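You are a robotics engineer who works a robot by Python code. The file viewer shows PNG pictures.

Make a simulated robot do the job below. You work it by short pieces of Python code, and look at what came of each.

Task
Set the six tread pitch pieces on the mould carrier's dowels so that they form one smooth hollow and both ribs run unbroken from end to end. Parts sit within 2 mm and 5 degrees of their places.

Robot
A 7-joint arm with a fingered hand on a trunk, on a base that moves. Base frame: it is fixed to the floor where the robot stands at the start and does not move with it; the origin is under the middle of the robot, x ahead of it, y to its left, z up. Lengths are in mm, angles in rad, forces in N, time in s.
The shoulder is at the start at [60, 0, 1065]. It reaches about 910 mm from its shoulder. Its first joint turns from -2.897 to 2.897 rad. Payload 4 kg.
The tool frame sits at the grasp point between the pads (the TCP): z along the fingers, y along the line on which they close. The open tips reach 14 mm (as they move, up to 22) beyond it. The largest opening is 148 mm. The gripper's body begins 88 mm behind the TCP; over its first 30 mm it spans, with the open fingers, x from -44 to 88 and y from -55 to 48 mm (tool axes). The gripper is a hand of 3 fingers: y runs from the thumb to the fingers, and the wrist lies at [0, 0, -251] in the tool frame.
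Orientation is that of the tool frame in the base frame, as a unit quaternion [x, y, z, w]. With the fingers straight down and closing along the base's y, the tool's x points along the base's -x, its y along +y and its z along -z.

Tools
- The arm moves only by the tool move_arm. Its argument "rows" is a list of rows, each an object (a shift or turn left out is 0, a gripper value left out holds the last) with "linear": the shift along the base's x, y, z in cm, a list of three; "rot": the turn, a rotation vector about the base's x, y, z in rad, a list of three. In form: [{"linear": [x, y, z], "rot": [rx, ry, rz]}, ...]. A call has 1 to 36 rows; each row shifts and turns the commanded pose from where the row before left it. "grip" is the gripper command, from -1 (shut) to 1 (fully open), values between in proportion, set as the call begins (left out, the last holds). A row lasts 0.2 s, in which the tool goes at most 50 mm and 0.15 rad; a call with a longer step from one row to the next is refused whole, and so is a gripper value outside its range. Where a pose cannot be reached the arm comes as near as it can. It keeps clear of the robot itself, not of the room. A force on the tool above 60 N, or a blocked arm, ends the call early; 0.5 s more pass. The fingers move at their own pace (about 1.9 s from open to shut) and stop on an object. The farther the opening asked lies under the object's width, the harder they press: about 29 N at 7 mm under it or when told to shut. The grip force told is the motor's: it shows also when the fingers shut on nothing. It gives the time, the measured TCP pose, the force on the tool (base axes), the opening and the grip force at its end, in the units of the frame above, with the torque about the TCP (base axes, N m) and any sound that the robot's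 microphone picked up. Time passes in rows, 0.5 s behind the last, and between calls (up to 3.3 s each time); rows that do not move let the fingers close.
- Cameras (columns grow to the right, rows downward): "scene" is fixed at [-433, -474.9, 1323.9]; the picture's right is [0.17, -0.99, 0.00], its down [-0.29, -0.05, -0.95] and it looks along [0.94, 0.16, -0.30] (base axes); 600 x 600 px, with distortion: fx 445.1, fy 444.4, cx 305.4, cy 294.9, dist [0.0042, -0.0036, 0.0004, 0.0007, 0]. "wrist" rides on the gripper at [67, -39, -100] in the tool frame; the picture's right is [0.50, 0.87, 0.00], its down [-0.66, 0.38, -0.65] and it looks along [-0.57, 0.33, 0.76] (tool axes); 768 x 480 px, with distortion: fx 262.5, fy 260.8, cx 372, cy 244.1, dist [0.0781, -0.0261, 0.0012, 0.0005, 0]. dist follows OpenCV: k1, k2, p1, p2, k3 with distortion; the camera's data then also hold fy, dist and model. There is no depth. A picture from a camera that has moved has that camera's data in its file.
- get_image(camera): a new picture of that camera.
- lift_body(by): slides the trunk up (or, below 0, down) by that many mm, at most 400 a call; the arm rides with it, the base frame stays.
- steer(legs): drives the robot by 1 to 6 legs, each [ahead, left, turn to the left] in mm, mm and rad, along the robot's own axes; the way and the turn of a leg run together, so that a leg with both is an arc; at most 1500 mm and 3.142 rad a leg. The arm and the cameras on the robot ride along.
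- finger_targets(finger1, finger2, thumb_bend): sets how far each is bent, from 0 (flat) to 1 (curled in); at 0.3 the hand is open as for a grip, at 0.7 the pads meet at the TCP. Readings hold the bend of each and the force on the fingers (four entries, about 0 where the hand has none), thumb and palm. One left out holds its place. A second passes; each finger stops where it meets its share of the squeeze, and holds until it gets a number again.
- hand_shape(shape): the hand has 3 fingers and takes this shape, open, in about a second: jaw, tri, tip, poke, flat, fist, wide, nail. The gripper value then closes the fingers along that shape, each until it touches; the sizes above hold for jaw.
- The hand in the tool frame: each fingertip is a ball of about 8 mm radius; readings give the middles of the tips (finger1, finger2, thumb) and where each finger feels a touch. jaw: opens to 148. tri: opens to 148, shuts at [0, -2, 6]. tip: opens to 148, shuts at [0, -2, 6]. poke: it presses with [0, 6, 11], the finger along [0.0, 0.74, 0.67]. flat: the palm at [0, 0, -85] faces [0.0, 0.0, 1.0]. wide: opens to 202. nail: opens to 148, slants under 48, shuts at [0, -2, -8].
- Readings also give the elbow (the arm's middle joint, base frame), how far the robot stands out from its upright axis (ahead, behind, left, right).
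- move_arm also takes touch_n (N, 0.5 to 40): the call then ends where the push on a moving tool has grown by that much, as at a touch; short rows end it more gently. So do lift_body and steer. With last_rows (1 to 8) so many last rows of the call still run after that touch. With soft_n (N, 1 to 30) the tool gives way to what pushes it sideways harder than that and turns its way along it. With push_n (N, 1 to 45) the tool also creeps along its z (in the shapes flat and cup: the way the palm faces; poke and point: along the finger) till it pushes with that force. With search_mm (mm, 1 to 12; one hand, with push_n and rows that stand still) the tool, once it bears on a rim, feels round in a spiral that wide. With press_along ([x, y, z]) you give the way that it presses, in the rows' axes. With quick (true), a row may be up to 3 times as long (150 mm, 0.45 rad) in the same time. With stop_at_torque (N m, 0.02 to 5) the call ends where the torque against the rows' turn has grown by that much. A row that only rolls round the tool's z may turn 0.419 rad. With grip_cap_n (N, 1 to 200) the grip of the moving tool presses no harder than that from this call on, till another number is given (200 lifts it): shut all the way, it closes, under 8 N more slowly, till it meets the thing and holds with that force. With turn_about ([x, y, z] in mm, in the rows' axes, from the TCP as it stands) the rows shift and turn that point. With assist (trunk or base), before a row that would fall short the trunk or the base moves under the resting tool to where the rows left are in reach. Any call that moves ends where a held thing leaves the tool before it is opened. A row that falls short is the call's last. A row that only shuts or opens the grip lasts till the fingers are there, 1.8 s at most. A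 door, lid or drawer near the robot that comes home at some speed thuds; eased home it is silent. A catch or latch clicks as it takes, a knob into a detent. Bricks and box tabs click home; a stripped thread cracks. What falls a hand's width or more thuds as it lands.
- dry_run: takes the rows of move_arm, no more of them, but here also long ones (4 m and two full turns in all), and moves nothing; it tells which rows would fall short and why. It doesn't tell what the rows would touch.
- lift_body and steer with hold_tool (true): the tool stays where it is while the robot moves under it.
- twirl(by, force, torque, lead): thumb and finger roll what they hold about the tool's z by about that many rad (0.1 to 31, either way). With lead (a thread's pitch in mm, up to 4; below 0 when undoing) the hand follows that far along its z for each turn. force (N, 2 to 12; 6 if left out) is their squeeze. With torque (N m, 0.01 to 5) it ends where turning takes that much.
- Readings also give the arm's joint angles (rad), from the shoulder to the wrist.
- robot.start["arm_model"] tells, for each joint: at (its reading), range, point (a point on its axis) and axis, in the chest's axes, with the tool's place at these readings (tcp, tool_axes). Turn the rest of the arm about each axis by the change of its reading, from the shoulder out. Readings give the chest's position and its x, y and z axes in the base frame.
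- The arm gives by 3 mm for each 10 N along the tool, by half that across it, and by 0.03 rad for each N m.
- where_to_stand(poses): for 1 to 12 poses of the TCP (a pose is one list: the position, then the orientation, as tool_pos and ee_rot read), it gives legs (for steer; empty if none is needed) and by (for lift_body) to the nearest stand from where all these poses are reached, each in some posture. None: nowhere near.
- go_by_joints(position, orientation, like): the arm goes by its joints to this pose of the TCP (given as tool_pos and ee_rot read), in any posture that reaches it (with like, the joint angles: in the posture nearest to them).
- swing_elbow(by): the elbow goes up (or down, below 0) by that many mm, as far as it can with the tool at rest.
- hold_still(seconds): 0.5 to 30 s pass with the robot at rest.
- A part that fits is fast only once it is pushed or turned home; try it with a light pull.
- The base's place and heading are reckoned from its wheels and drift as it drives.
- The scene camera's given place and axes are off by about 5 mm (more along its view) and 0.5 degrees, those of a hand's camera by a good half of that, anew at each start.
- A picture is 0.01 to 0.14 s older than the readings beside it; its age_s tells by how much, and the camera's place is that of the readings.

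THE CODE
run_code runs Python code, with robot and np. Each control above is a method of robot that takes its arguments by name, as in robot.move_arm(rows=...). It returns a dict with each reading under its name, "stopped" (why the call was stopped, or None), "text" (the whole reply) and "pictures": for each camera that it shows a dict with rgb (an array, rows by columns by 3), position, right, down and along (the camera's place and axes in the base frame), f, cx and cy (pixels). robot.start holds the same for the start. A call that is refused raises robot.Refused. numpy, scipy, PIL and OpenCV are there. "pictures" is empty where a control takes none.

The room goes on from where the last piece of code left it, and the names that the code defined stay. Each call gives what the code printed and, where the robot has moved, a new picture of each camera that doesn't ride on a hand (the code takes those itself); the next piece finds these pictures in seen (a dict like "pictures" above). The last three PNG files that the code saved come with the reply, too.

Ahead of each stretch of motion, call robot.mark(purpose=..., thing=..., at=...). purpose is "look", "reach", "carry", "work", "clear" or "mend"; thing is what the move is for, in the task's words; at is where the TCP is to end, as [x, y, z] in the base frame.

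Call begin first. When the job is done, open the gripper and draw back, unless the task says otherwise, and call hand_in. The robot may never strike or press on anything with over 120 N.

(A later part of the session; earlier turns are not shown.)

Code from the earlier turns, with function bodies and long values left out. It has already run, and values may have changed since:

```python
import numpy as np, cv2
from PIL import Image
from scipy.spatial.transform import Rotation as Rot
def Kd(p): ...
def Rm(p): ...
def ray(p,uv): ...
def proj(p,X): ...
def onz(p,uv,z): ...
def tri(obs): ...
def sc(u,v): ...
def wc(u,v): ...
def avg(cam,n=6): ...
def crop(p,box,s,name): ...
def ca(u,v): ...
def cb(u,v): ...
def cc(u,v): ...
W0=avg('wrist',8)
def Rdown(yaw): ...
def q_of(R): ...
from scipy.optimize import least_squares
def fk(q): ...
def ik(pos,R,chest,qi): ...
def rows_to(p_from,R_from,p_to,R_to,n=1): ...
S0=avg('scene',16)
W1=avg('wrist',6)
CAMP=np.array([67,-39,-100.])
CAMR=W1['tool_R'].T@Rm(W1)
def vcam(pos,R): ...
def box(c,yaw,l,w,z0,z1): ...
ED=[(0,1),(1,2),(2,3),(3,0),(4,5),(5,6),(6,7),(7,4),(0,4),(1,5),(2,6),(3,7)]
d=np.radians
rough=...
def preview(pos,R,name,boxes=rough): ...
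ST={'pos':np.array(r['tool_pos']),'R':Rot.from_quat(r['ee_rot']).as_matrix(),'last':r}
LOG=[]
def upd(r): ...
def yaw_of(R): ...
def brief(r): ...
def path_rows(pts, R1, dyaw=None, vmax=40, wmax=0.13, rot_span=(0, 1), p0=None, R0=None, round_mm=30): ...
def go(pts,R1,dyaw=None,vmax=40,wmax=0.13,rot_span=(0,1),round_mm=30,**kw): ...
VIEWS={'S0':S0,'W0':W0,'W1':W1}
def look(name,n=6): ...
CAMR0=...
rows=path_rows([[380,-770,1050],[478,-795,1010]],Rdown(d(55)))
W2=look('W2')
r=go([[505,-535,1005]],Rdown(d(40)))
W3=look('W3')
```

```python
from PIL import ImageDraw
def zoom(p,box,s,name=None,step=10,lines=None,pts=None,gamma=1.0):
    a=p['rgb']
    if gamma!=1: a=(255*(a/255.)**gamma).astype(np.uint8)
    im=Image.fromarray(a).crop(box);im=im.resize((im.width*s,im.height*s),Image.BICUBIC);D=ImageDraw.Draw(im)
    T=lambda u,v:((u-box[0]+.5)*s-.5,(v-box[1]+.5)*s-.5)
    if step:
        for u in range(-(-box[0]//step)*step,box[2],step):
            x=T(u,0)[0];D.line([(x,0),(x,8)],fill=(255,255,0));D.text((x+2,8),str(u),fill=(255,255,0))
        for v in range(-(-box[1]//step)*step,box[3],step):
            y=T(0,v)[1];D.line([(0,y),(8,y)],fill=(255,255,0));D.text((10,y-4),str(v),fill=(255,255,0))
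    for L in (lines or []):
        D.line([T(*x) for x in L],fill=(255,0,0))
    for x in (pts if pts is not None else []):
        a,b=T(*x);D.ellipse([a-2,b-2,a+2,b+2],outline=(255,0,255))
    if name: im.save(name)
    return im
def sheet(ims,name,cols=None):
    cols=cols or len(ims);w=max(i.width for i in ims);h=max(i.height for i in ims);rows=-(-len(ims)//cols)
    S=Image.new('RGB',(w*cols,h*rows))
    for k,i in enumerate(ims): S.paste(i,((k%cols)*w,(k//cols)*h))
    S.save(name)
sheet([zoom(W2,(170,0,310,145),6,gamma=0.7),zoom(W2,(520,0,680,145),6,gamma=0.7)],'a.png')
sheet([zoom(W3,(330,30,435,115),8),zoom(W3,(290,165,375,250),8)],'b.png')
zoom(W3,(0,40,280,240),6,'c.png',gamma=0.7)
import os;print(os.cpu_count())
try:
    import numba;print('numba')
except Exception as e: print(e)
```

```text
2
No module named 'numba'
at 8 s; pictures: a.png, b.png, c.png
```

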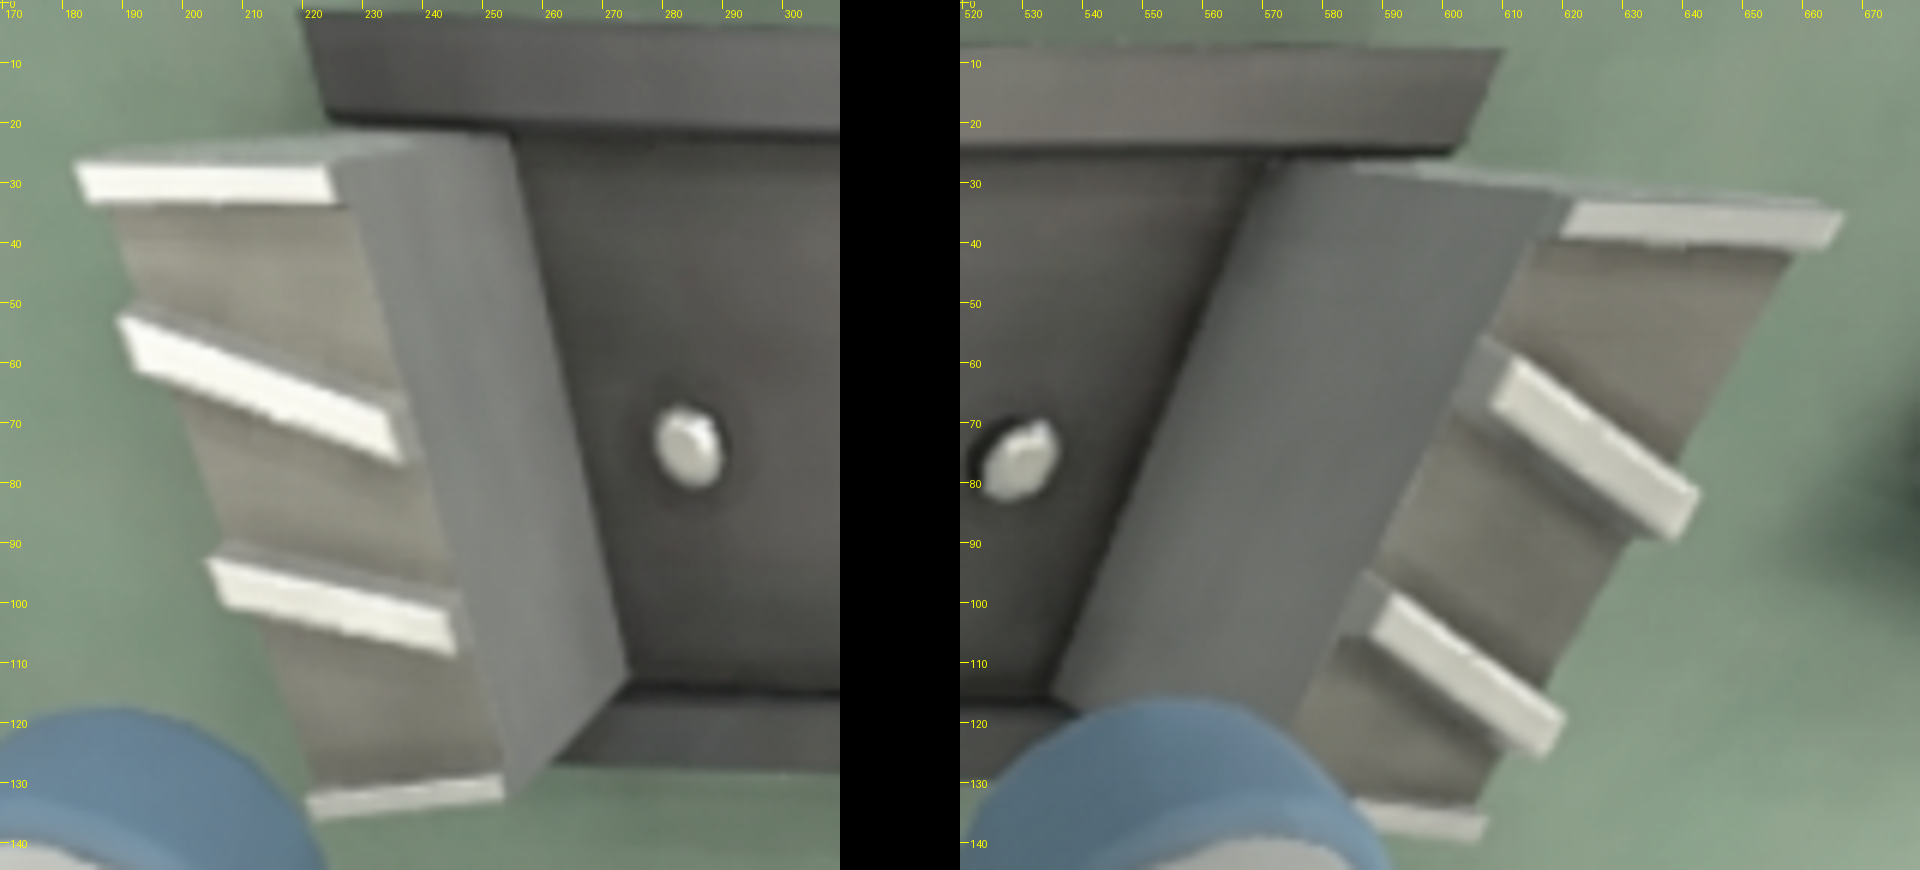

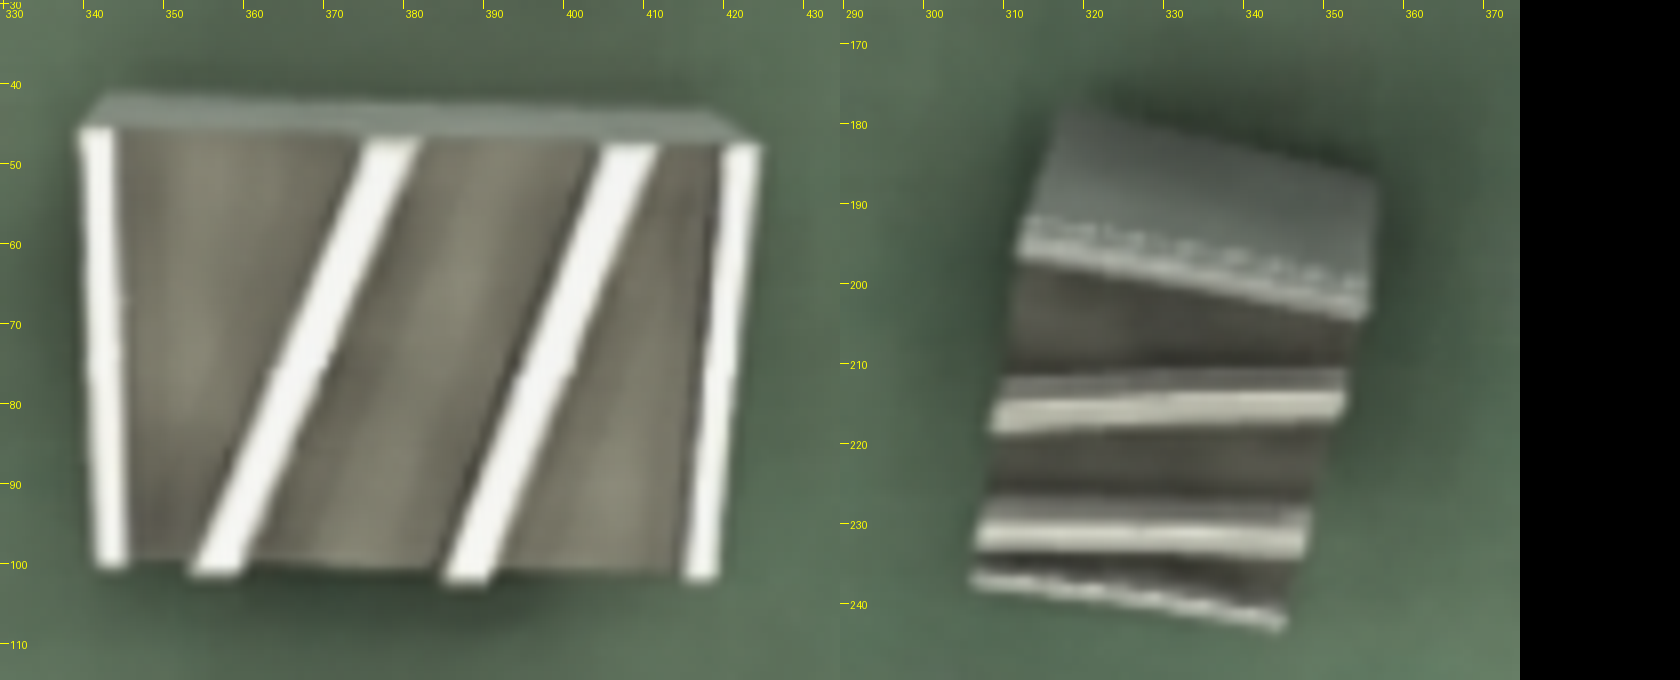

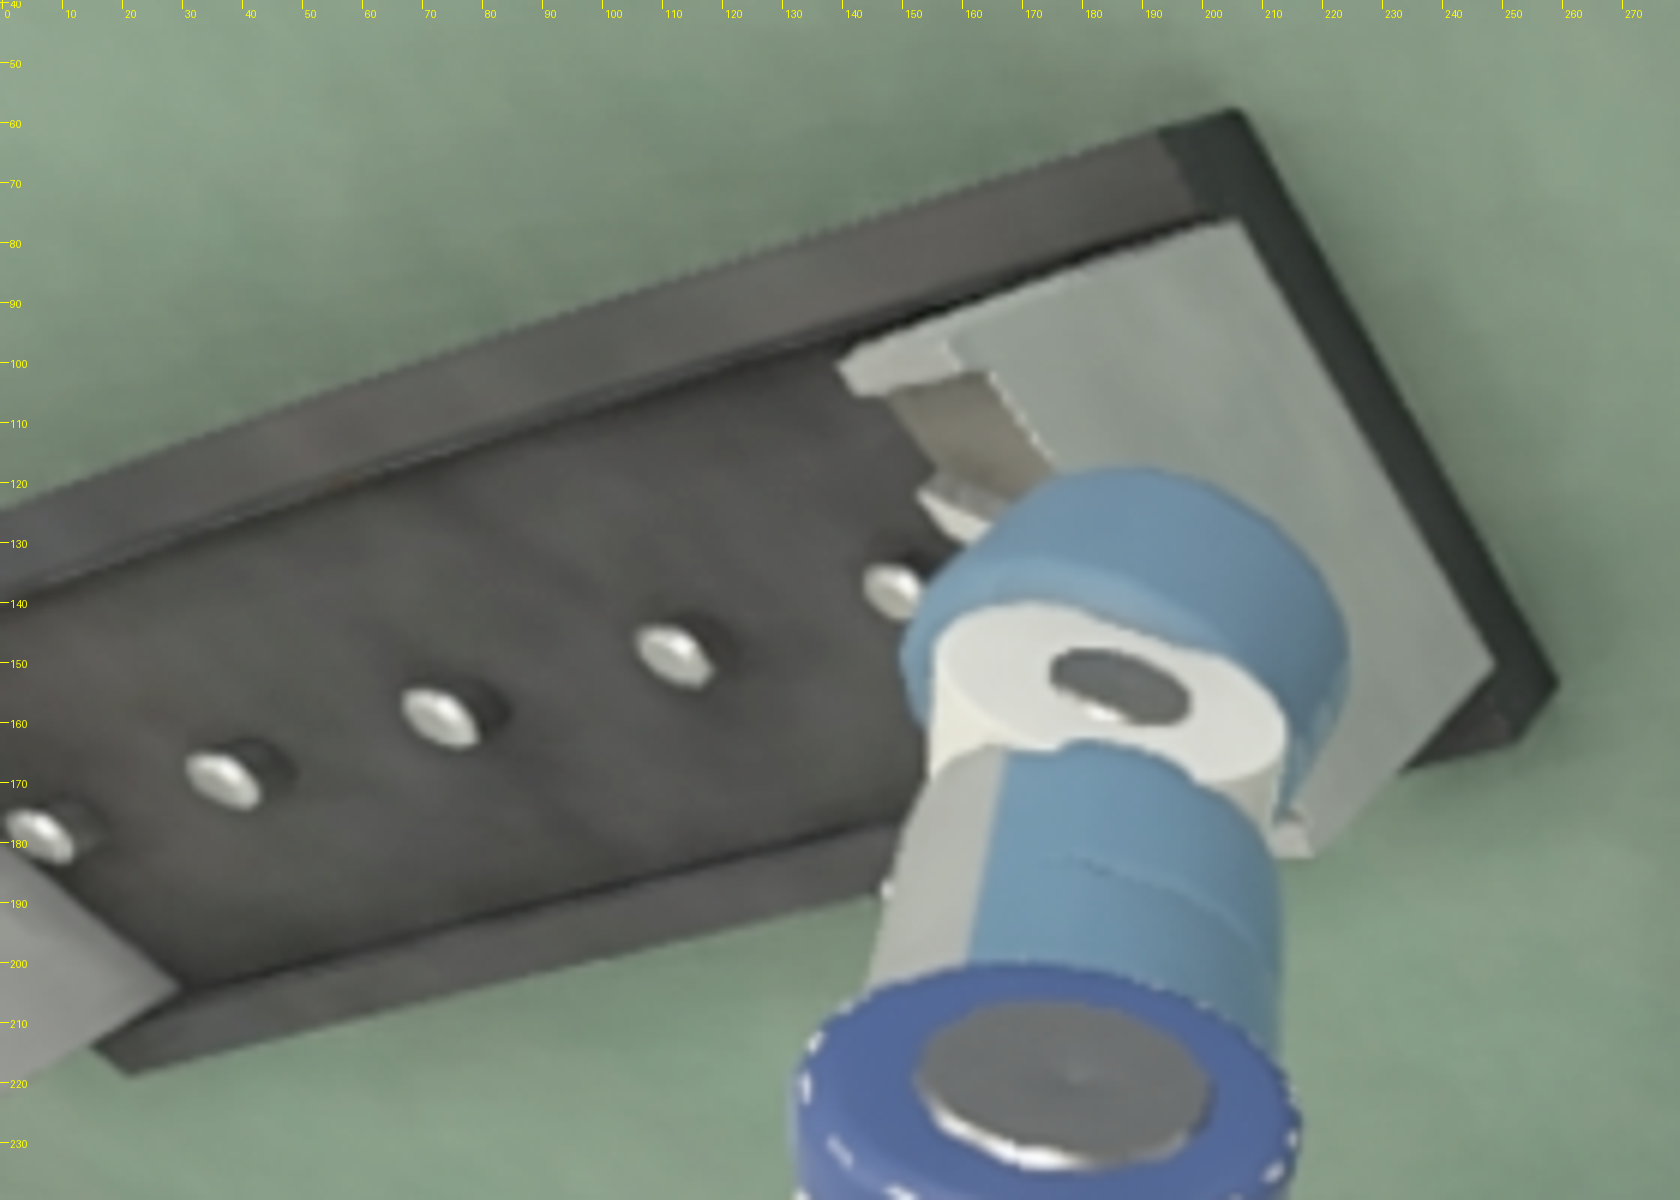

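```python
P={}   # name -> value
PR={}  # name -> (mean,sigma)
def par(n,v,s): P[n]=float(v);PR[n]=(float(v),float(s))
par('zt',862,20)
for n,v,s in [('L',58,5),('ts',2.5,1),('hs',4,2),('sp',22,4),('rw',4,1),('rh',4,2)]: par(n,v,s)
for n,v,s in [('cx',437,30),('cy',-748,30),('cyaw',d(-95),.2),('hl',127,10),('hf',12,5),('hr',6,4),('vi',30,3),('vo',38,4),('hd',6,4),('we',20,4)]: par(n,v,s)
for i,u in enumerate([-92,-62,-27,11,50,88]): par('du%d'%(i+1),u,10)
def addpiece(n,x,y,yaw,w,h0,h1):
    for k,v,s in [('x',x,40),('y',y,40),('yaw',d(yaw),.5),('w',w,10),('h0',h0,15),('h1',h1,15),('a0',0,10),('a1',0,10)]: par(n+k,v,s)
for n in ('LE','RE'):
    for k,v,s in [('h0',58,15),('h1',58,15),('a0',0,10),('a1',0,10)]: par(n+k,v,s)
addpiece('D',465,-497,-20,35,32,40);addpiece('E',570,-585,-120,42,28,28)
for k in range(3): par('he%d'%k,0,3);par('her%d'%k,0,.005)
def addview(n,st=0.6,sr=0.002,sz=None):
    for k in range(3): par(n+'_t%d'%k,0,st if (k<2 or sz is None) else sz);par(n+'_r%d'%k,0,sr)
addview('S0',15,.012,6);addview('W0',15,.005,1);addview('W1');addview('W2');addview('W3')
def camof(n,P=P):
    v=VIEWS[n];R=Rm(v) if '_R' not in v else v['_R'];v['_R']=R;pos=np.array(v['position'],float)
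    if n[0]!='S':
        Rt=R@CAMR0.T
        pos=pos+Rt@np.array([P['he0'],P['he1'],P['he2']]);R=R@Rot.from_rotvec([P['her0'],P['her1'],P['her2']]).as_matrix()
    m=v.get('like',n)
    pos=pos+[P[m+'_t0'],P[m+'_t1'],P[m+'_t2']];R=Rot.from_rotvec([P[m+'_r0'],P[m+'_r1'],P[m+'_r2']]).as_matrix()@R
    return {'position':pos,'R':R,'right':R[:,0],'down':R[:,1],'along':R[:,2],'f':v['f'],'fy':v['fy'],'cx':v['cx'],'cy':v['cy'],'dist':v['dist']}
def pj(c,X):
    Y=(np.asarray(X,float).reshape(-1,3)-c['position'])@c['R'];x=Y[:,0]/Y[:,2];y=Y[:,1]/Y[:,2]
    k1,k2,p1,p2,k3=c['dist'];r2=x*x+y*y;g=1+k1*r2+k2*r2*r2
    return np.stack([c['f']*(x*g+2*p1*x*y+p2*(r2+2*x*x))+c['cx'],c['fy']*(y*g+p1*(r2+2*y*y)+2*p2*x*y)+c['cy']],1)
def Rz(a): return np.array([[np.cos(a),-np.sin(a),0],[np.sin(a),np.cos(a),0],[0,0,1.]])
def hexa(u0,u1,va,vb,za,zb):
    # va=(lo,hi) at u0, vb at u1; za=(bottom,top) at u0, zb at u1. index = 4*top+2*uplus+vplus
    return np.array([[u,v[j],z[t]] for t in (0,1) for u,v,z in ((u0,va,za),(u1,vb,zb)) for j in (0,1)],float)
def shape(n,P=P):
    w=P['we'] if n in('LE','RE') else P[n+'w'];h0,h1,a0,a1=[P[n+k] for k in('h0','h1','a0','a1')];L=P['L']/2;ts=P['ts'];rw=P['rw']/2;s=P['sp']/2
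    H=[hexa(-w/2,w/2,(-L,L),(-L,L),(0,h0),(0,h1))]
    H.append(hexa(-w/2,w/2,(-L,-L+ts),(-L,-L+ts),(h0,h0+P['hs']),(h1,h1+P['hs'])))
    for k in(-1,1): H.append(hexa(-w/2,w/2,(a0+k*s-rw,a0+k*s+rw),(a1+k*s-rw,a1+k*s+rw),(h0,h0+P['rh']),(h1,h1+P['rh'])))
    H.append(hexa(-w/2,w/2,(L-ts,L),(L-ts,L),(h0,h0+P['hs']),(h1,h1+P['hs'])))
    return np.array(H)
def c2w(X,P=P): return np.asarray(X,float)@Rz(P['cyaw']).T+[P['cx'],P['cy'],P['zt']+P['hf']]
def w2c(X,P=P): return (np.asarray(X,float)-[P['cx'],P['cy'],P['zt']+P['hf']])@Rz(P['cyaw'])
def geom(o,P=P):
    if o=='K':
        hl,vi,vo,hf,hr=[P[k] for k in('hl','vi','vo','hf','hr')]
        return c2w(np.array([hexa(-hl,hl,(-vo,vo),(-vo,vo),(-hf,0),(-hf,0)),hexa(-hl,hl,(-vo,-vi),(-vo,-vi),(0,hr),(0,hr)),hexa(-hl,hl,(vi,vo),(vi,vo),(0,hr),(0,hr))]),P)
    if o=='DW': return c2w(np.array([[[P['du%d'%i],0,P['hd']] for i in range(1,7)]]),P)
    if o in('LE','RE'): return c2w(shape(o,P)+[(P['hl']-P['we']/2)*(1 if o=='RE' else -1),0,0],P)
    if len(o)==1: return shape(o,P)@Rz(P[o+'yaw']).T+[P[o+'x'],P[o+'y'],P['zt']]
    return EXTRA[o](P)
EXTRA={}
OBS=[] # (view,obj,part,vertex,uv,sigma)
def ob(view,obj,T,lst,sig=0.5):
    for part,vx,x,y in lst: OBS.append((view,obj,part,vx,np.array(T(x,y)),sig))
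def Z(x0,y0,s,ox=0,oy=0): return lambda x,y:(x0+(x-ox+.5)/s-.5,y0+(y-oy+.5)/s-.5)
Ta=Z(170,0,6);Tb=Z(520,0,6,960);Tc=Z(0,40,6)
ob('W2','RE',Ta,[(1,6,75,161),(1,7,88,203),(1,4,326,166),(1,5,336,203),(2,6,117,316),(2,7,135,369),(2,4,388,410),(2,5,402,462),(3,6,207,558),(3,7,225,604),(3,4,447,613),(3,5,457,654),(4,6,305,797),(4,7,313,821),(4,4,500,775),(4,5,504,798),(0,1,629,677),(2,0,403,398),(3,0,459,596)])
ob('W2','K',Ta,[(1,6,298,11),(1,7,325,108)]);ob('W2','K',Tb,[(1,4,1505,48),(1,5,1462,143)])
ob('W2','LE',Tb,[(1,4,1845,212),(1,5,1826,248),(1,6,1578,201),(1,7,1560,236),(2,6,1516,356),(2,7,1490,404),(2,4,1701,492),(2,5,1675,540),(3,6,1394,593),(3,7,1370,634),(3,4,1567,718),(3,5,1543,758),(4,4,1488,817),(4,5,1477,840),(0,3,1051,692),(2,2,1481,337),(3,2,1364,572)])
ob('W2','DW',Ta,[(0,5,688,447)]);ob('W2','DW',Tb,[(0,0,1021,460)]);ob('W2','DW',Z(150,0,3),[(0,4,548,227),(0,3,704,231),(0,2,861,232),(0,1,1005,230)])
ob('W3','K',Tc,[(0,0,1238,107),(0,1,1560,684),(1,4,1158,129),(2,5,1517,742),(2,7,130,1077)])
ob('W3','LE',Tc,[(0,0,1241,220),(0,1,1497,664),(1,6,838,366),(1,7,858,395),(1,4,948,342),(1,5,963,370),(4,5,1314,854),(2,6,917,492)])
ob('W3','RE',Tc,[(0,1,182,988)]);ob('W3','DW',Tc,[(0,1,894,591),(0,2,675,656),(0,3,440,717),(0,4,223,779),(0,5,41,836)])
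ob('W3','D',Z(330,30,8),[(1,4,79,127),(1,5,113,128),(1,6,97,568),(1,7,128,568),(2,4,367,138),(2,5,423,139),(2,6,189,575),(2,7,240,575),(3,4,605,145),(3,5,660,145),(3,6,442,583),(3,7,489,583),(4,4,725,143),(4,5,762,143),(4,6,684,581),(4,7,717,581),(0,0,108,92),(0,1,712,110)])
ob('W3','E',Z(290,165,8,840),[(0,2,1062,100),(0,0,1381,180),(1,7,1017,258),(1,5,1366,318),(2,6,994,402),(2,7,990,432),(2,4,1347,390),(2,5,1343,420),(3,6,979,521),(3,7,975,548),(3,4,1308,530),(3,5,1305,556),(4,7,970,586),(4,5,1283,631)])
ob('W2','D',Z(150,0,3),[(0,0,1693,115),(0,2,1593,241),(1,5,1817,141),(1,7,1730,276)],0.8)
ob('S0','K',ca,[(0,0,183,517),(0,2,1428,675),(1,6,1440,572),(1,4,190,418)],.6)
ob('S0','DW',ca,[(0,0,343,376),(0,1,495,395),(0,2,665,415),(0,3,852,438),(0,4,1042,460),(0,5,1220,482)],.5)
ob('S0','LE',ca,[(4,5,205,103)],.7);ob('S0','RE',ca,[(4,7,1400,220),(1,6,1477,328),(4,5,1302,250)],.7)
ob('S0','D',cb,[(0,1,708,662),(0,0,945,722),(0,2,995,655),(4,7,768,455),(1,6,1000,512)],.6)
ob('S0','E',cb,[(0,0,1085,497),(0,2,1238,558),(0,3,1362,475),(4,7,1370,368),(4,5,1215,333)],.6)
T1=Z(200,170,6)
ob('W1','K',T1,[(0,0,757,414)],.6);ob('W1','DW',T1,[(0,0,579,488),(0,1,473,439),(0,2,345,382),(0,3,196,315)],.5)
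ob('W1','LE',T1,[(1,4,704,618),(4,5,614,724),(4,7,565,685)],.7)
ob('W1','D',T1,[(0,0,1012,582),(0,2,943,617),(0,1,1112,668),(1,6,941,707),(4,7,1047,783)],.7)
ob('W1','E',T1,[(0,2,712,676),(4,7,560,786),(4,5,633,841),(1,4,762,800)],.7)
T0=Z(0,110,6)
ob('W0','E',T0,[(0,2,535,648),(0,0,683,748),(4,7,305,790),(4,5,485,882)],.6)
ob('W0','K',T0,[(0,0,311,217),(0,1,319,460),(2,5,243,508)],.6);ob('W0','D',T0,[(0,0,845,508),(1,6,694,655)],.7)
EOBS={} # view -> list of edge samples
def resid(Q,views=None):
    G={};C={};out=[]
    def g(o):
        if o not in G: G[o]=geom(o,Q)
        return G[o]
    def c(v):
        if v not in C: C[v]=camof(v,Q)
        return C[v]
    byv={}
    for o in OBS:
        if views is None or o[0] in views: byv.setdefault(o[0],[]).append(o)
    for v,l in byv.items():
        X=np.array([g(o[1])[o[2],o[3]] for o in l]);out.append(((pj(c(v),X)-np.array([o[4] for o in l]))/np.array([o[5] for o in l])[:,None]).ravel())
    for (v,o),e in EOBS.items():
        if views is None or v in views:
            H=g(o);X=H[e['part'],e['a']]*(1-e['t'][:,None])+H[e['part'],e['b']]*e['t'][:,None]
            out.append(((pj(c(v),X)-e['uv'])*e['n']).sum(1)/e['sig'])
    return np.concatenate(out)
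def solve(free=None,views=None,nfev=30,verbose=True):
    free=list(P) if free is None else list(free)
    m=np.array([PR[k][0] for k in free]);s=np.array([PR[k][1] for k in free])
    def f(x):
        Q=dict(P);Q.update(zip(free,m+x*s));r=resid(Q,views)
        return np.r_[np.sign(r)*np.sqrt(4*np.log1p(r*r/4)),x]
    S=least_squares(f,(np.array([P[k] for k in free])-m)/s,max_nfev=nfev,x_scale='jac',ftol=1e-5)
    P.update(zip(free,m+S.x*s));SD.update(zip(free,np.sqrt(np.diag(np.linalg.inv(S.jac.T@S.jac)))*s))
    if verbose: r=resid(P,views);print('rms',np.sqrt(np.mean(r**2)).round(2),'n',len(r))
SD={}
def show(keys):
    print('  '.join('%s=%.2f(%.2f)'%((k,np.degrees(P[k]),np.degrees(SD.get(k,0))) if('yaw' in k or '_r' in k or k.startswith('her')) else (k,P[k],SD.get(k,0))) for k in keys))
def pk(n): return [n+k for k in('x','y','yaw','w','h0','h1','a0','a1') if n+k in P]
import time;t=time.time();solve();print(time.time()-t)
def showall():
    show(['zt','L','ts','hs','sp','rw','rh']);show(['cx','cy','cyaw','hl','hf','hr','vi','vo','hd','we']);show(['du%d'%i for i in range(1,7)])
    for n in['LE','RE']+list('ABCDEF'):
        if pk(n): show(pk(n))
    show(['he0','he1','he2','her0','her1','her2'])
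showall()
for o in OBS:
    e=pj(camof(o[0]),geom(o[1])[o[2],o[3]])[0]-o[4]
    if np.linalg.norm(e)>1: print(o[:4],e.round(1))
for v in VIEWS: show([k for k in P if k.startswith(v+'_')])
```

```text
rms 1.2 n 302
1.8989567756652832
zt=854.40(3.02)  L=54.85(0.24)  ts=2.67(0.09)  hs=3.14(0.35)  sp=19.58(0.14)  rw=4.17(0.12)  rh=5.15(0.35)
cx=436.17(1.61)  cy=-763.49(1.62)  cyaw=-96.05(0.16)  hl=126.28(0.43)  hf=14.58(0.52)  hr=5.71(0.44)  vi=29.89(0.22)  vo=37.68(0.18)  hd=5.86(0.42)  we=17.75(0.15)
du1=-90.24(0.47)  du2=-56.98(0.37)  du3=-21.17(0.30)  du4=18.18(0.29)  du5=57.30(0.36)  du6=93.07(0.44)
LEh0=57.45(0.59)  LEh1=49.01(0.54)  LEa0=5.88(0.17)  LEa1=-4.00(0.14)
REh0=48.63(0.66)  REh1=57.22(0.64)  REa0=2.11(0.19)  REa1=-5.47(0.16)
Dx=460.96(1.87)  Dy=-512.98(1.93)  Dyaw=-21.32(0.23)  Dw=29.58(0.20)  Dh0=27.38(0.75)  Dh1=34.48(0.64)  Da0=7.41(0.22)  Da1=-6.87(0.31)
Ex=560.85(1.79)  Ey=-601.54(1.78)  Eyaw=-125.22(0.37)  Ew=41.33(0.32)  Eh0=25.37(0.76)  Eh1=29.06(0.75)  Ea0=-2.20(0.62)  Ea1=7.35(0.55)
he0=2.94(1.74)  he1=-1.43(1.77)  he2=-1.04(2.81)  her0=-0.18(0.10)  her1=0.04(0.12)  her2=0.31(0.13)
('W2', 'RE', 2, 6) [-0.4 -0.9]
('W2', 'RE', 3, 4) [0.5 3.2]
('W2', 'RE', 3, 5) [0.9 3.5]
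('W2', 'RE', 3, 0) [1.3 3.9]
('W2', 'LE', 3, 6) [ 0.4 -1.1]
('W2', 'LE', 2, 2) [-0.2  1.7]
('W3', 'LE', 1, 4) [-1.2 -0.4]
('W3', 'DW', 0, 1) [0.9 0.6]
('W3', 'D', 3, 6) [-3.2 -0.2]
('W3', 'D', 3, 7) [-3.2 -0.1]
('W3', 'E', 3, 4) [ 0.7 -1.8]
('W3', 'E', 3, 5) [ 0.2 -2. ]
('W2', 'D', 0, 0) [1.9 0.1]
('S0', 'K', 1, 6) [0.3 1.8]
('S0', 'K', 1, 4) [-0.2  1.7]
('S0', 'D', 0, 2) [-0.3  1.1]
('W1', 'E', 0, 2) [ 0.2 -1.1]
('W0', 'E', 0, 0) [1.5 0.6]
S0_t0=-1.51(4.60)  S0_r0=-0.02(0.19)  S0_t1=-6.99(6.05)  S0_r1=0.34(0.28)  S0_t2=-3.39(4.53)  S0_r2=-0.61(0.30)
W0_t0=0.18(3.13)  W0_r0=0.05(0.22)  W0_t1=-8.30(3.06)  W0_r1=-0.06(0.19)  W0_t2=-0.15(0.96)  W0_r2=-0.14(0.20)
W1_t0=0.04(0.59)  W1_r0=-0.01(0.10)  W1_t1=-0.18(0.58)  W1_r1=-0.06(0.09)  W1_t2=0.23(0.56)  W1_r2=-0.03(0.10)
W2_t0=0.02(0.54)  W2_r0=0.02(0.09)  W2_t1=0.13(0.56)  W2_r1=0.01(0.09)  W2_t2=0.14(0.48)  W2_r2=-0.01(0.08)
W3_t0=-0.06(0.56)  W3_r0=0.07(0.09)  W3_t1=0.08(0.58)  W3_r1=-0.00(0.09)  W3_t2=-0.28(0.47)  W3_r2=0.02(0.08)
at 8 s; pictures: none, as the robot has not moved
```

```python
def shape(n,P=P):
    w=P['we'] if n in('LE','RE') else P[n+'w'];h0,h1=P[n+'h0'],P[n+'h1'];L=P['L']/2;ts=P['ts'];rw=P['rw']/2
    H=[hexa(-w/2,w/2,(-L,L),(-L,L),(0,h0),(0,h1))]
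    H.append(hexa(-w/2,w/2,(-L,-L+ts),(-L,-L+ts),(h0,h0+P['hs']),(h1,h1+P['hs'])))
    for k in 'ab':
        a0,a1=P[n+k+'0'],P[n+k+'1'];H.append(hexa(-w/2,w/2,(a0-rw,a0+rw),(a1-rw,a1+rw),(h0,h0+P['rh']),(h1,h1+P['rh'])))
    H.append(hexa(-w/2,w/2,(L-ts,L),(L-ts,L),(h0,h0+P['hs']),(h1,h1+P['hs'])))
    return np.array(H)
def addpiece(n,x,y,yaw,w,h0,h1):
    for k,v,s in [('x',x,40),('y',y,40),('yaw',d(yaw),.5),('w',w,10),('h0',h0,15),('h1',h1,15),('a0',-10,8),('a1',-10,8),('b0',10,8),('b1',10,8)]: par(n+k,v,s)
def pk(n): return [n+k for k in('x','y','yaw','w','h0','h1','a0','a1','b0','b1') if n+k in P]
for n in('LE','RE','D','E'):
    for e in '01':
        a=P[n+'a'+e];par(n+'a'+e,-10,8);par(n+'b'+e,10,8);P[n+'a'+e]=a-10;P[n+'b'+e]=a+10
# remaining pieces from the far views
addpiece('C',425,-385,-85,27,42,50);addpiece('F',675,-520,-40,38,27,25);addpiece('A',555,0,-42,40,36,28);addpiece('B',650,-90,-125,40,48,36)
ob('S0','C',cb,[(0,0,182,755),(0,2,318,757),(1,4,181,585),(1,6,321,535),(4,7,317,425),(4,5,181,467)],.6)
ob('W0','C',T0,[(0,2,1437,627),(0,0,1543,652),(1,6,1352,738),(1,4,1495,742),(4,7,1340,886),(4,5,1473,886)],.6)
ob('W1','C',T1,[(0,2,1395,655),(0,0,1467,680),(1,6,1417,763),(1,4,1488,763),(4,7,1338,862),(4,5,1403,857)],.7)
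ob('S0','F',cb,[(0,1,760,287),(0,0,905,350),(0,2,1003,315),(1,4,908,255),(1,6,1005,220),(4,5,760,193)],.7)
ob('W1','F',T1,[(0,0,778,884),(0,2,692,903),(1,6,687,968),(1,4,773,948),(4,5,820,1018)],.7)
ob('S0','A',cc,[(0,1,135,450),(0,0,232,527),(0,2,383,483),(1,4,228,375),(1,6,378,365),(4,5,123,315)],.7)
T0b=Z(250,250,7)
ob('W0','A',T0b,[(0,0,1022,422),(1,4,1033,523),(4,5,1085,615)],.7)
ob('S0','B',cc,[(0,0,578,355),(0,2,660,403),(0,3,826,343),(1,4,570,187),(1,6,657,268),(4,7,815,210),(4,5,727,147)],.7)
solve();showall()
sheet([zoom(W3,(385,220,475,300),9),zoom(W1,(430,335,500,395),12)],'a.png')
def overlay(v,objs,box,s,name=None,gamma=0.8):
    c=camof(v);L=[]
    for o in objs:
        if o=='DW': continue
        H=geom(o)
        for h in H:
            for a,b in EDG:
                t=np.linspace(0,1,8)[:,None];L.append([tuple(x) for x in pj(c,h[a]*(1-t)+h[b]*t)])
    return zoom(VIEWS[v],box,s,name,lines=L,gamma=gamma,pts=pj(c,geom('DW')[0]) if 'DW' in objs else None)
EDG=[(a,a+k) for a in range(8) for k in(1,2,4) if not a&k]
overlay('W0',list('ABC'),(200,200,420,370),7,'b.png');overlay('W3',list('DEF'),(280,20,480,300),5,'c.png')
```

```text
rms 0.67 n 392
zt=854.99(2.95)  L=54.78(0.23)  ts=2.67(0.09)  hs=3.14(0.34)  sp=22.00(4.00)  rw=4.12(0.10)  rh=5.14(0.33)
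cx=435.95(1.59)  cy=-763.63(1.54)  cyaw=-96.05(0.15)  hl=126.16(0.42)  hf=14.68(0.52)  hr=5.70(0.44)  vi=29.86(0.22)  vo=37.64(0.18)  hd=5.80(0.42)  we=17.76(0.15)
du1=-90.11(0.46)  du2=-56.86(0.37)  du3=-21.08(0.30)  du4=18.24(0.29)  du5=57.33(0.36)  du6=93.06(0.43)
LEh0=57.33(0.58)  LEh1=48.88(0.54)  LEa0=-4.06(0.18)  LEa1=-13.90(0.16)  LEb0=16.02(0.21)  LEb1=6.14(0.19)
REh0=48.69(0.64)  REh1=57.34(0.63)  REa0=-7.47(0.17)  REa1=-15.00(0.19)  REb0=9.81(0.21)  REb1=3.96(0.20)
Ax=539.76(3.81)  Ay=-17.21(3.69)  Ayaw=-39.10(1.46)  Aw=40.59(1.61)  Ah0=36.44(1.41)  Ah1=28.76(2.14)  Aa0=-10.00(8.00)  Aa1=-10.00(8.00)  Ab0=10.00(8.00)  Ab1=10.00(8.00)
Bx=633.66(4.52)  By=-102.50(3.56)  Byaw=-124.13(2.14)  Bw=37.80(2.66)  Bh0=45.20(2.06)  Bh1=34.37(1.86)  Ba0=-10.00(8.00)  Ba1=-10.00(8.00)  Bb0=10.00(8.00)  Bb1=10.00(8.00)
Cx=428.70(2.18)  Cy=-384.36(2.23)  Cyaw=-82.87(0.64)  Cw=28.90(0.58)  Ch0=36.18(0.91)  Ch1=47.51(0.88)  Ca0=-10.00(8.00)  Ca1=-10.00(8.00)  Cb0=10.00(8.00)  Cb1=10.00(8.00)
Dx=460.70(1.84)  Dy=-513.33(1.88)  Dyaw=-21.31(0.23)  Dw=29.55(0.20)  Dh0=27.67(0.74)  Dh1=34.58(0.63)  Da0=-2.14(0.27)  Da1=-16.90(0.29)  Db0=16.93(0.28)  Db1=5.15(0.28)
Ex=560.61(1.77)  Ey=-601.85(1.74)  Eyaw=-125.20(0.36)  Ew=41.38(0.31)  Eh0=25.34(0.74)  Eh1=29.11(0.73)  Ea0=-12.70(0.59)  Ea1=-2.28(0.60)  Eb0=10.22(0.65)  Eb1=16.78(0.66)
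Fx=668.67(2.74)  Fy=-522.59(2.14)  Fyaw=-45.07(1.63)  Fw=35.88(1.41)  Fh0=22.98(1.33)  Fh1=24.86(1.69)  Fa0=-10.00(8.00)  Fa1=-10.00(8.00)  Fb0=10.00(8.00)  Fb1=10.00(8.00)
he0=2.76(1.70)  he1=-1.89(1.72)  he2=-1.50(2.73)  her0=-0.17(0.10)  her1=0.07(0.12)  her2=0.32(0.13)
at 8 s; pictures: a.png, b.png, c.png
```

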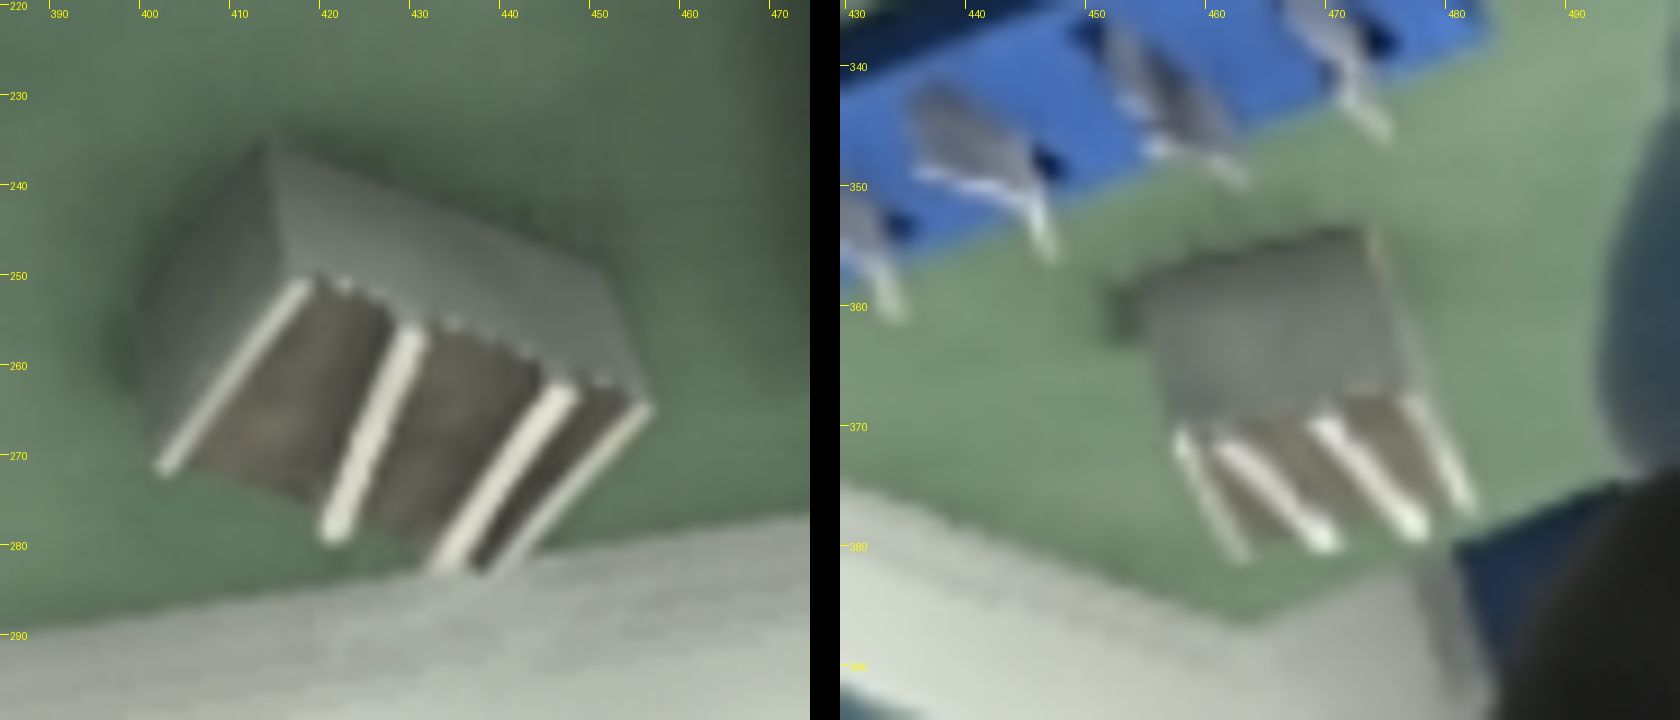

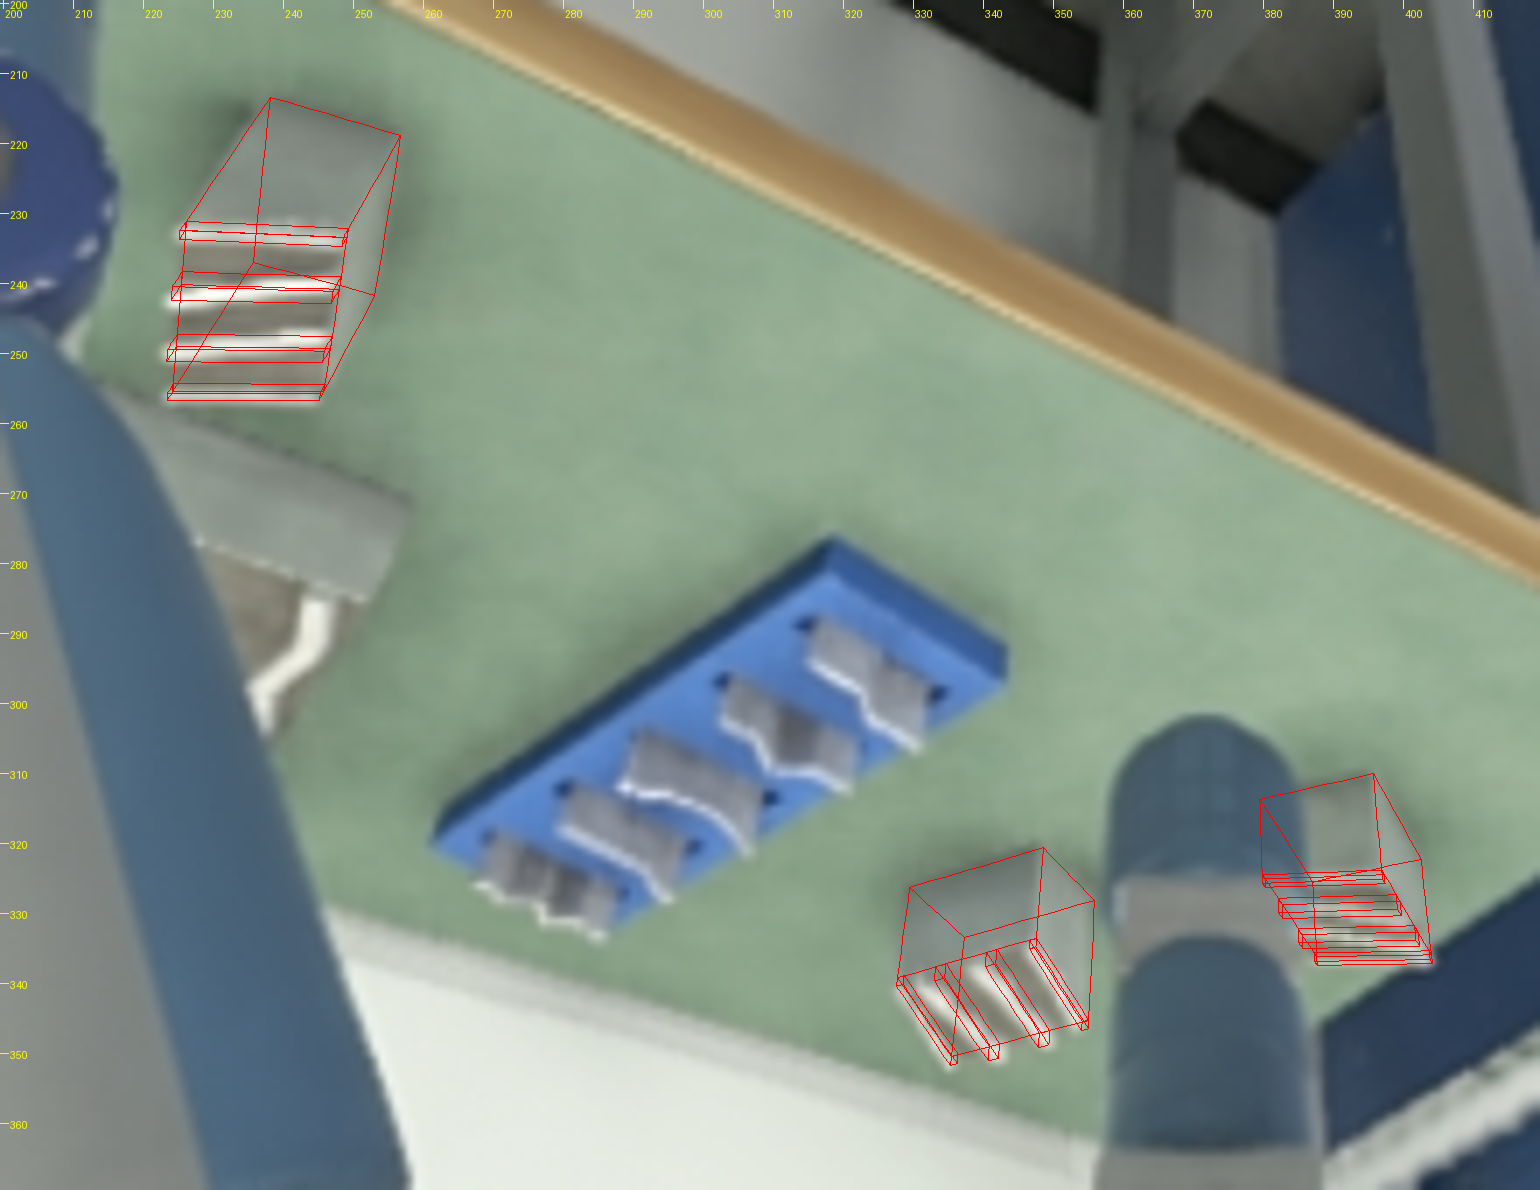

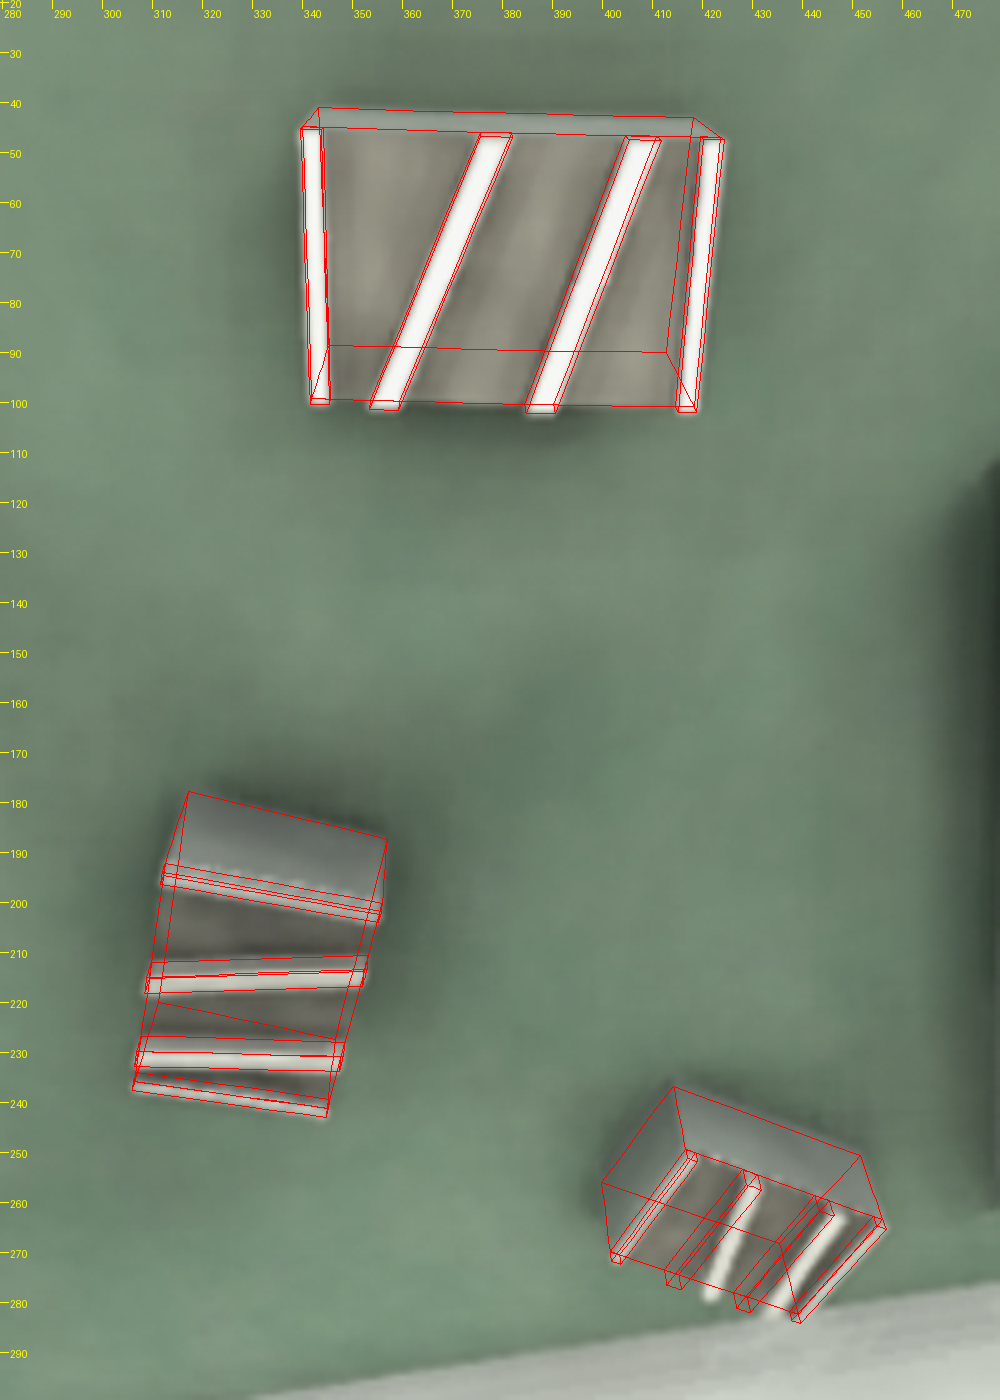

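```python
TF=Z(385,220,9)
ob('W3','F',TF,[(0,0,269,143),(0,1,603,267),(1,4,296,278),(1,5,315,287),(1,6,153,468),(1,7,170,476),(2,4,402,325),(2,5,428,334),(2,6,318,537),(2,7,345,546),(3,4,552,383),(3,5,579,393),(4,5,654,407)],.6)
TB=Z(430,335,12,840)
ob('W1','B',TB,[(0,2,1132,278),(0,3,1372,228),(1,6,1176,432),(4,7,1418,395),(1,4,1235,560),(4,5,1476,508)],.7)
solve();showall()
def ribends(view,n,pts,T):
    c=camof(view)
    for e,(x,y) in pts:
        X=onz(c,[T(x,y)],P['zt']+P[n+'h'+e]+P['rh'])[0]
        # slide along the ray to the side plane instead of trusting the height
        loc=(X-[P[n+'x'],P[n+'y'],P['zt']])@Rz(P[n+'yaw']);print(n,e,loc.round(1))
ribends('W1','B',[('1',(1225,445)),('1',(1324,422)),('0',(1328,545)),('0',(1420,532))],TB)
TC=Z(200,200,7)
ribends('W0','C',[('1',(168,303)),('1',(167,355)),('0',(335,287)),('0',(330,338))],TC)
c3=camof('W3');T3=Z(0,0,2.4)
print('wall strip',onz(c3,[T3(585,752),T3(900,697),T3(1170,659),T3(1480,616),T3(1840,562)],P['zt']).round(0))
print('segment',onz(c3,[T3(1160,262),T3(1512,163),T3(1150,615)],P['zt']).round(0))
cs=camof('S0');print('S0 wall',onz(cs,[cb(0,135),cb(700,200),cb(1400,268),ca(1570,160)],P['zt']).round(0))
print('S0 segment',onz(cs,[cb(103,478),cb(535,527),cb(637,215)],P['zt']).round(0))
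print('tray',onz(cs,[cc(762,572),cc(1018,628),cc(1410,332)],P['zt']).round(0))
zoom(W3,(200,240,520,360),5,'a.png')
```

```text
rms 3.5 n 430
zt=854.87(2.93)  L=54.76(0.23)  ts=2.66(0.09)  hs=3.14(0.34)  sp=22.00(4.00)  rw=4.12(0.10)  rh=5.15(0.33)
cx=435.97(1.57)  cy=-763.73(1.49)  cyaw=-96.06(0.15)  hl=126.16(0.42)  hf=14.70(0.52)  hr=5.70(0.44)  vi=29.86(0.21)  vo=37.64(0.18)  hd=5.80(0.42)  we=17.76(0.15)
du1=-90.12(0.46)  du2=-56.86(0.37)  du3=-21.09(0.30)  du4=18.24(0.29)  du5=57.33(0.36)  du6=93.06(0.43)
LEh0=57.34(0.58)  LEh1=48.89(0.53)  LEa0=-4.05(0.18)  LEa1=-13.89(0.16)  LEb0=16.02(0.21)  LEb1=6.14(0.19)
REh0=48.70(0.64)  REh1=57.34(0.63)  REa0=-7.47(0.17)  REa1=-14.99(0.19)  REb0=9.82(0.21)  REb1=3.96(0.20)
Ax=540.36(3.78)  Ay=-16.58(3.57)  Ayaw=-39.00(1.45)  Aw=40.63(1.62)  Ah0=36.56(1.43)  Ah1=28.90(2.14)  Aa0=-10.00(8.00)  Aa1=-10.00(8.00)  Ab0=10.00(8.00)  Ab1=10.00(8.00)
Bx=635.71(4.29)  By=-101.57(3.40)  Byaw=-126.26(2.19)  Bw=39.10(2.82)  Bh0=44.87(1.96)  Bh1=34.78(1.81)  Ba0=-10.00(8.00)  Ba1=-10.00(8.00)  Bb0=10.00(8.00)  Bb1=10.00(8.00)
Cx=428.69(2.16)  Cy=-384.41(2.20)  Cyaw=-82.87(0.64)  Cw=28.91(0.58)  Ch0=36.25(0.90)  Ch1=47.62(0.88)  Ca0=-10.00(8.00)  Ca1=-10.00(8.00)  Cb0=10.00(8.00)  Cb1=10.00(8.00)
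Dx=460.79(1.83)  Dy=-513.42(1.85)  Dyaw=-21.33(0.22)  Dw=29.55(0.20)  Dh0=27.72(0.74)  Dh1=34.63(0.62)  Da0=-2.15(0.27)  Da1=-16.90(0.29)  Db0=16.93(0.28)  Db1=5.15(0.28)
Ex=560.66(1.77)  Ey=-601.95(1.70)  Eyaw=-125.21(0.36)  Ew=41.38(0.30)  Eh0=25.42(0.73)  Eh1=29.20(0.73)  Ea0=-12.69(0.59)  Ea1=-2.28(0.60)  Eb0=10.23(0.65)  Eb1=16.78(0.66)
Fx=667.31(2.16)  Fy=-522.60(1.90)  Fyaw=-45.31(0.64)  Fw=36.82(0.82)  Fh0=23.89(0.76)  Fh1=25.92(1.06)  Fa0=-10.09(0.65)  Fa1=0.41(0.80)  Fb0=13.07(0.68)  Fb1=10.00(8.00)
he0=2.67(1.68)  he1=-1.93(1.69)  he2=-1.45(2.73)  her0=-0.17(0.09)  her1=0.06(0.12)  her2=0.32(0.13)
B 1 [23.  17.2 39.9]
B 1 [26.3 -5.6 39.9]
B 0 [-12.4   4.3  50. ]
B 0 [-13.1 -16.2  50. ]
C 1 [15.1 -6.8 52.8]
C 1 [14.5  9.8 52.8]
C 0 [-14.7 -13.5  41.4]
C 0 [-15.2   3.2  41.4]
wall strip [[ 696. -821.  855.]
 [ 716. -609.  855.]
 [ 736. -453.  855.]
 [ 754. -303.  855.]
 [ 772. -149.  855.]]
segment [[ 519. -441.  855.]
 [ 529. -336.  855.]
 [ 697. -460.  855.]]
S0 wall [[  750.  -274.   855.]
 [  731.  -475.   855.]
 [  712.  -661.   855.]
 [  669. -1034.   855.]]
S0 segment [[ 528. -337.  855.]
 [ 518. -441.  855.]
 [ 717. -458.  855.]]
tray [[ 504. -161.  855.]
 [ 484. -229.  855.]
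 [ 678. -289.  855.]]
at 8 s; pictures: a.png
```

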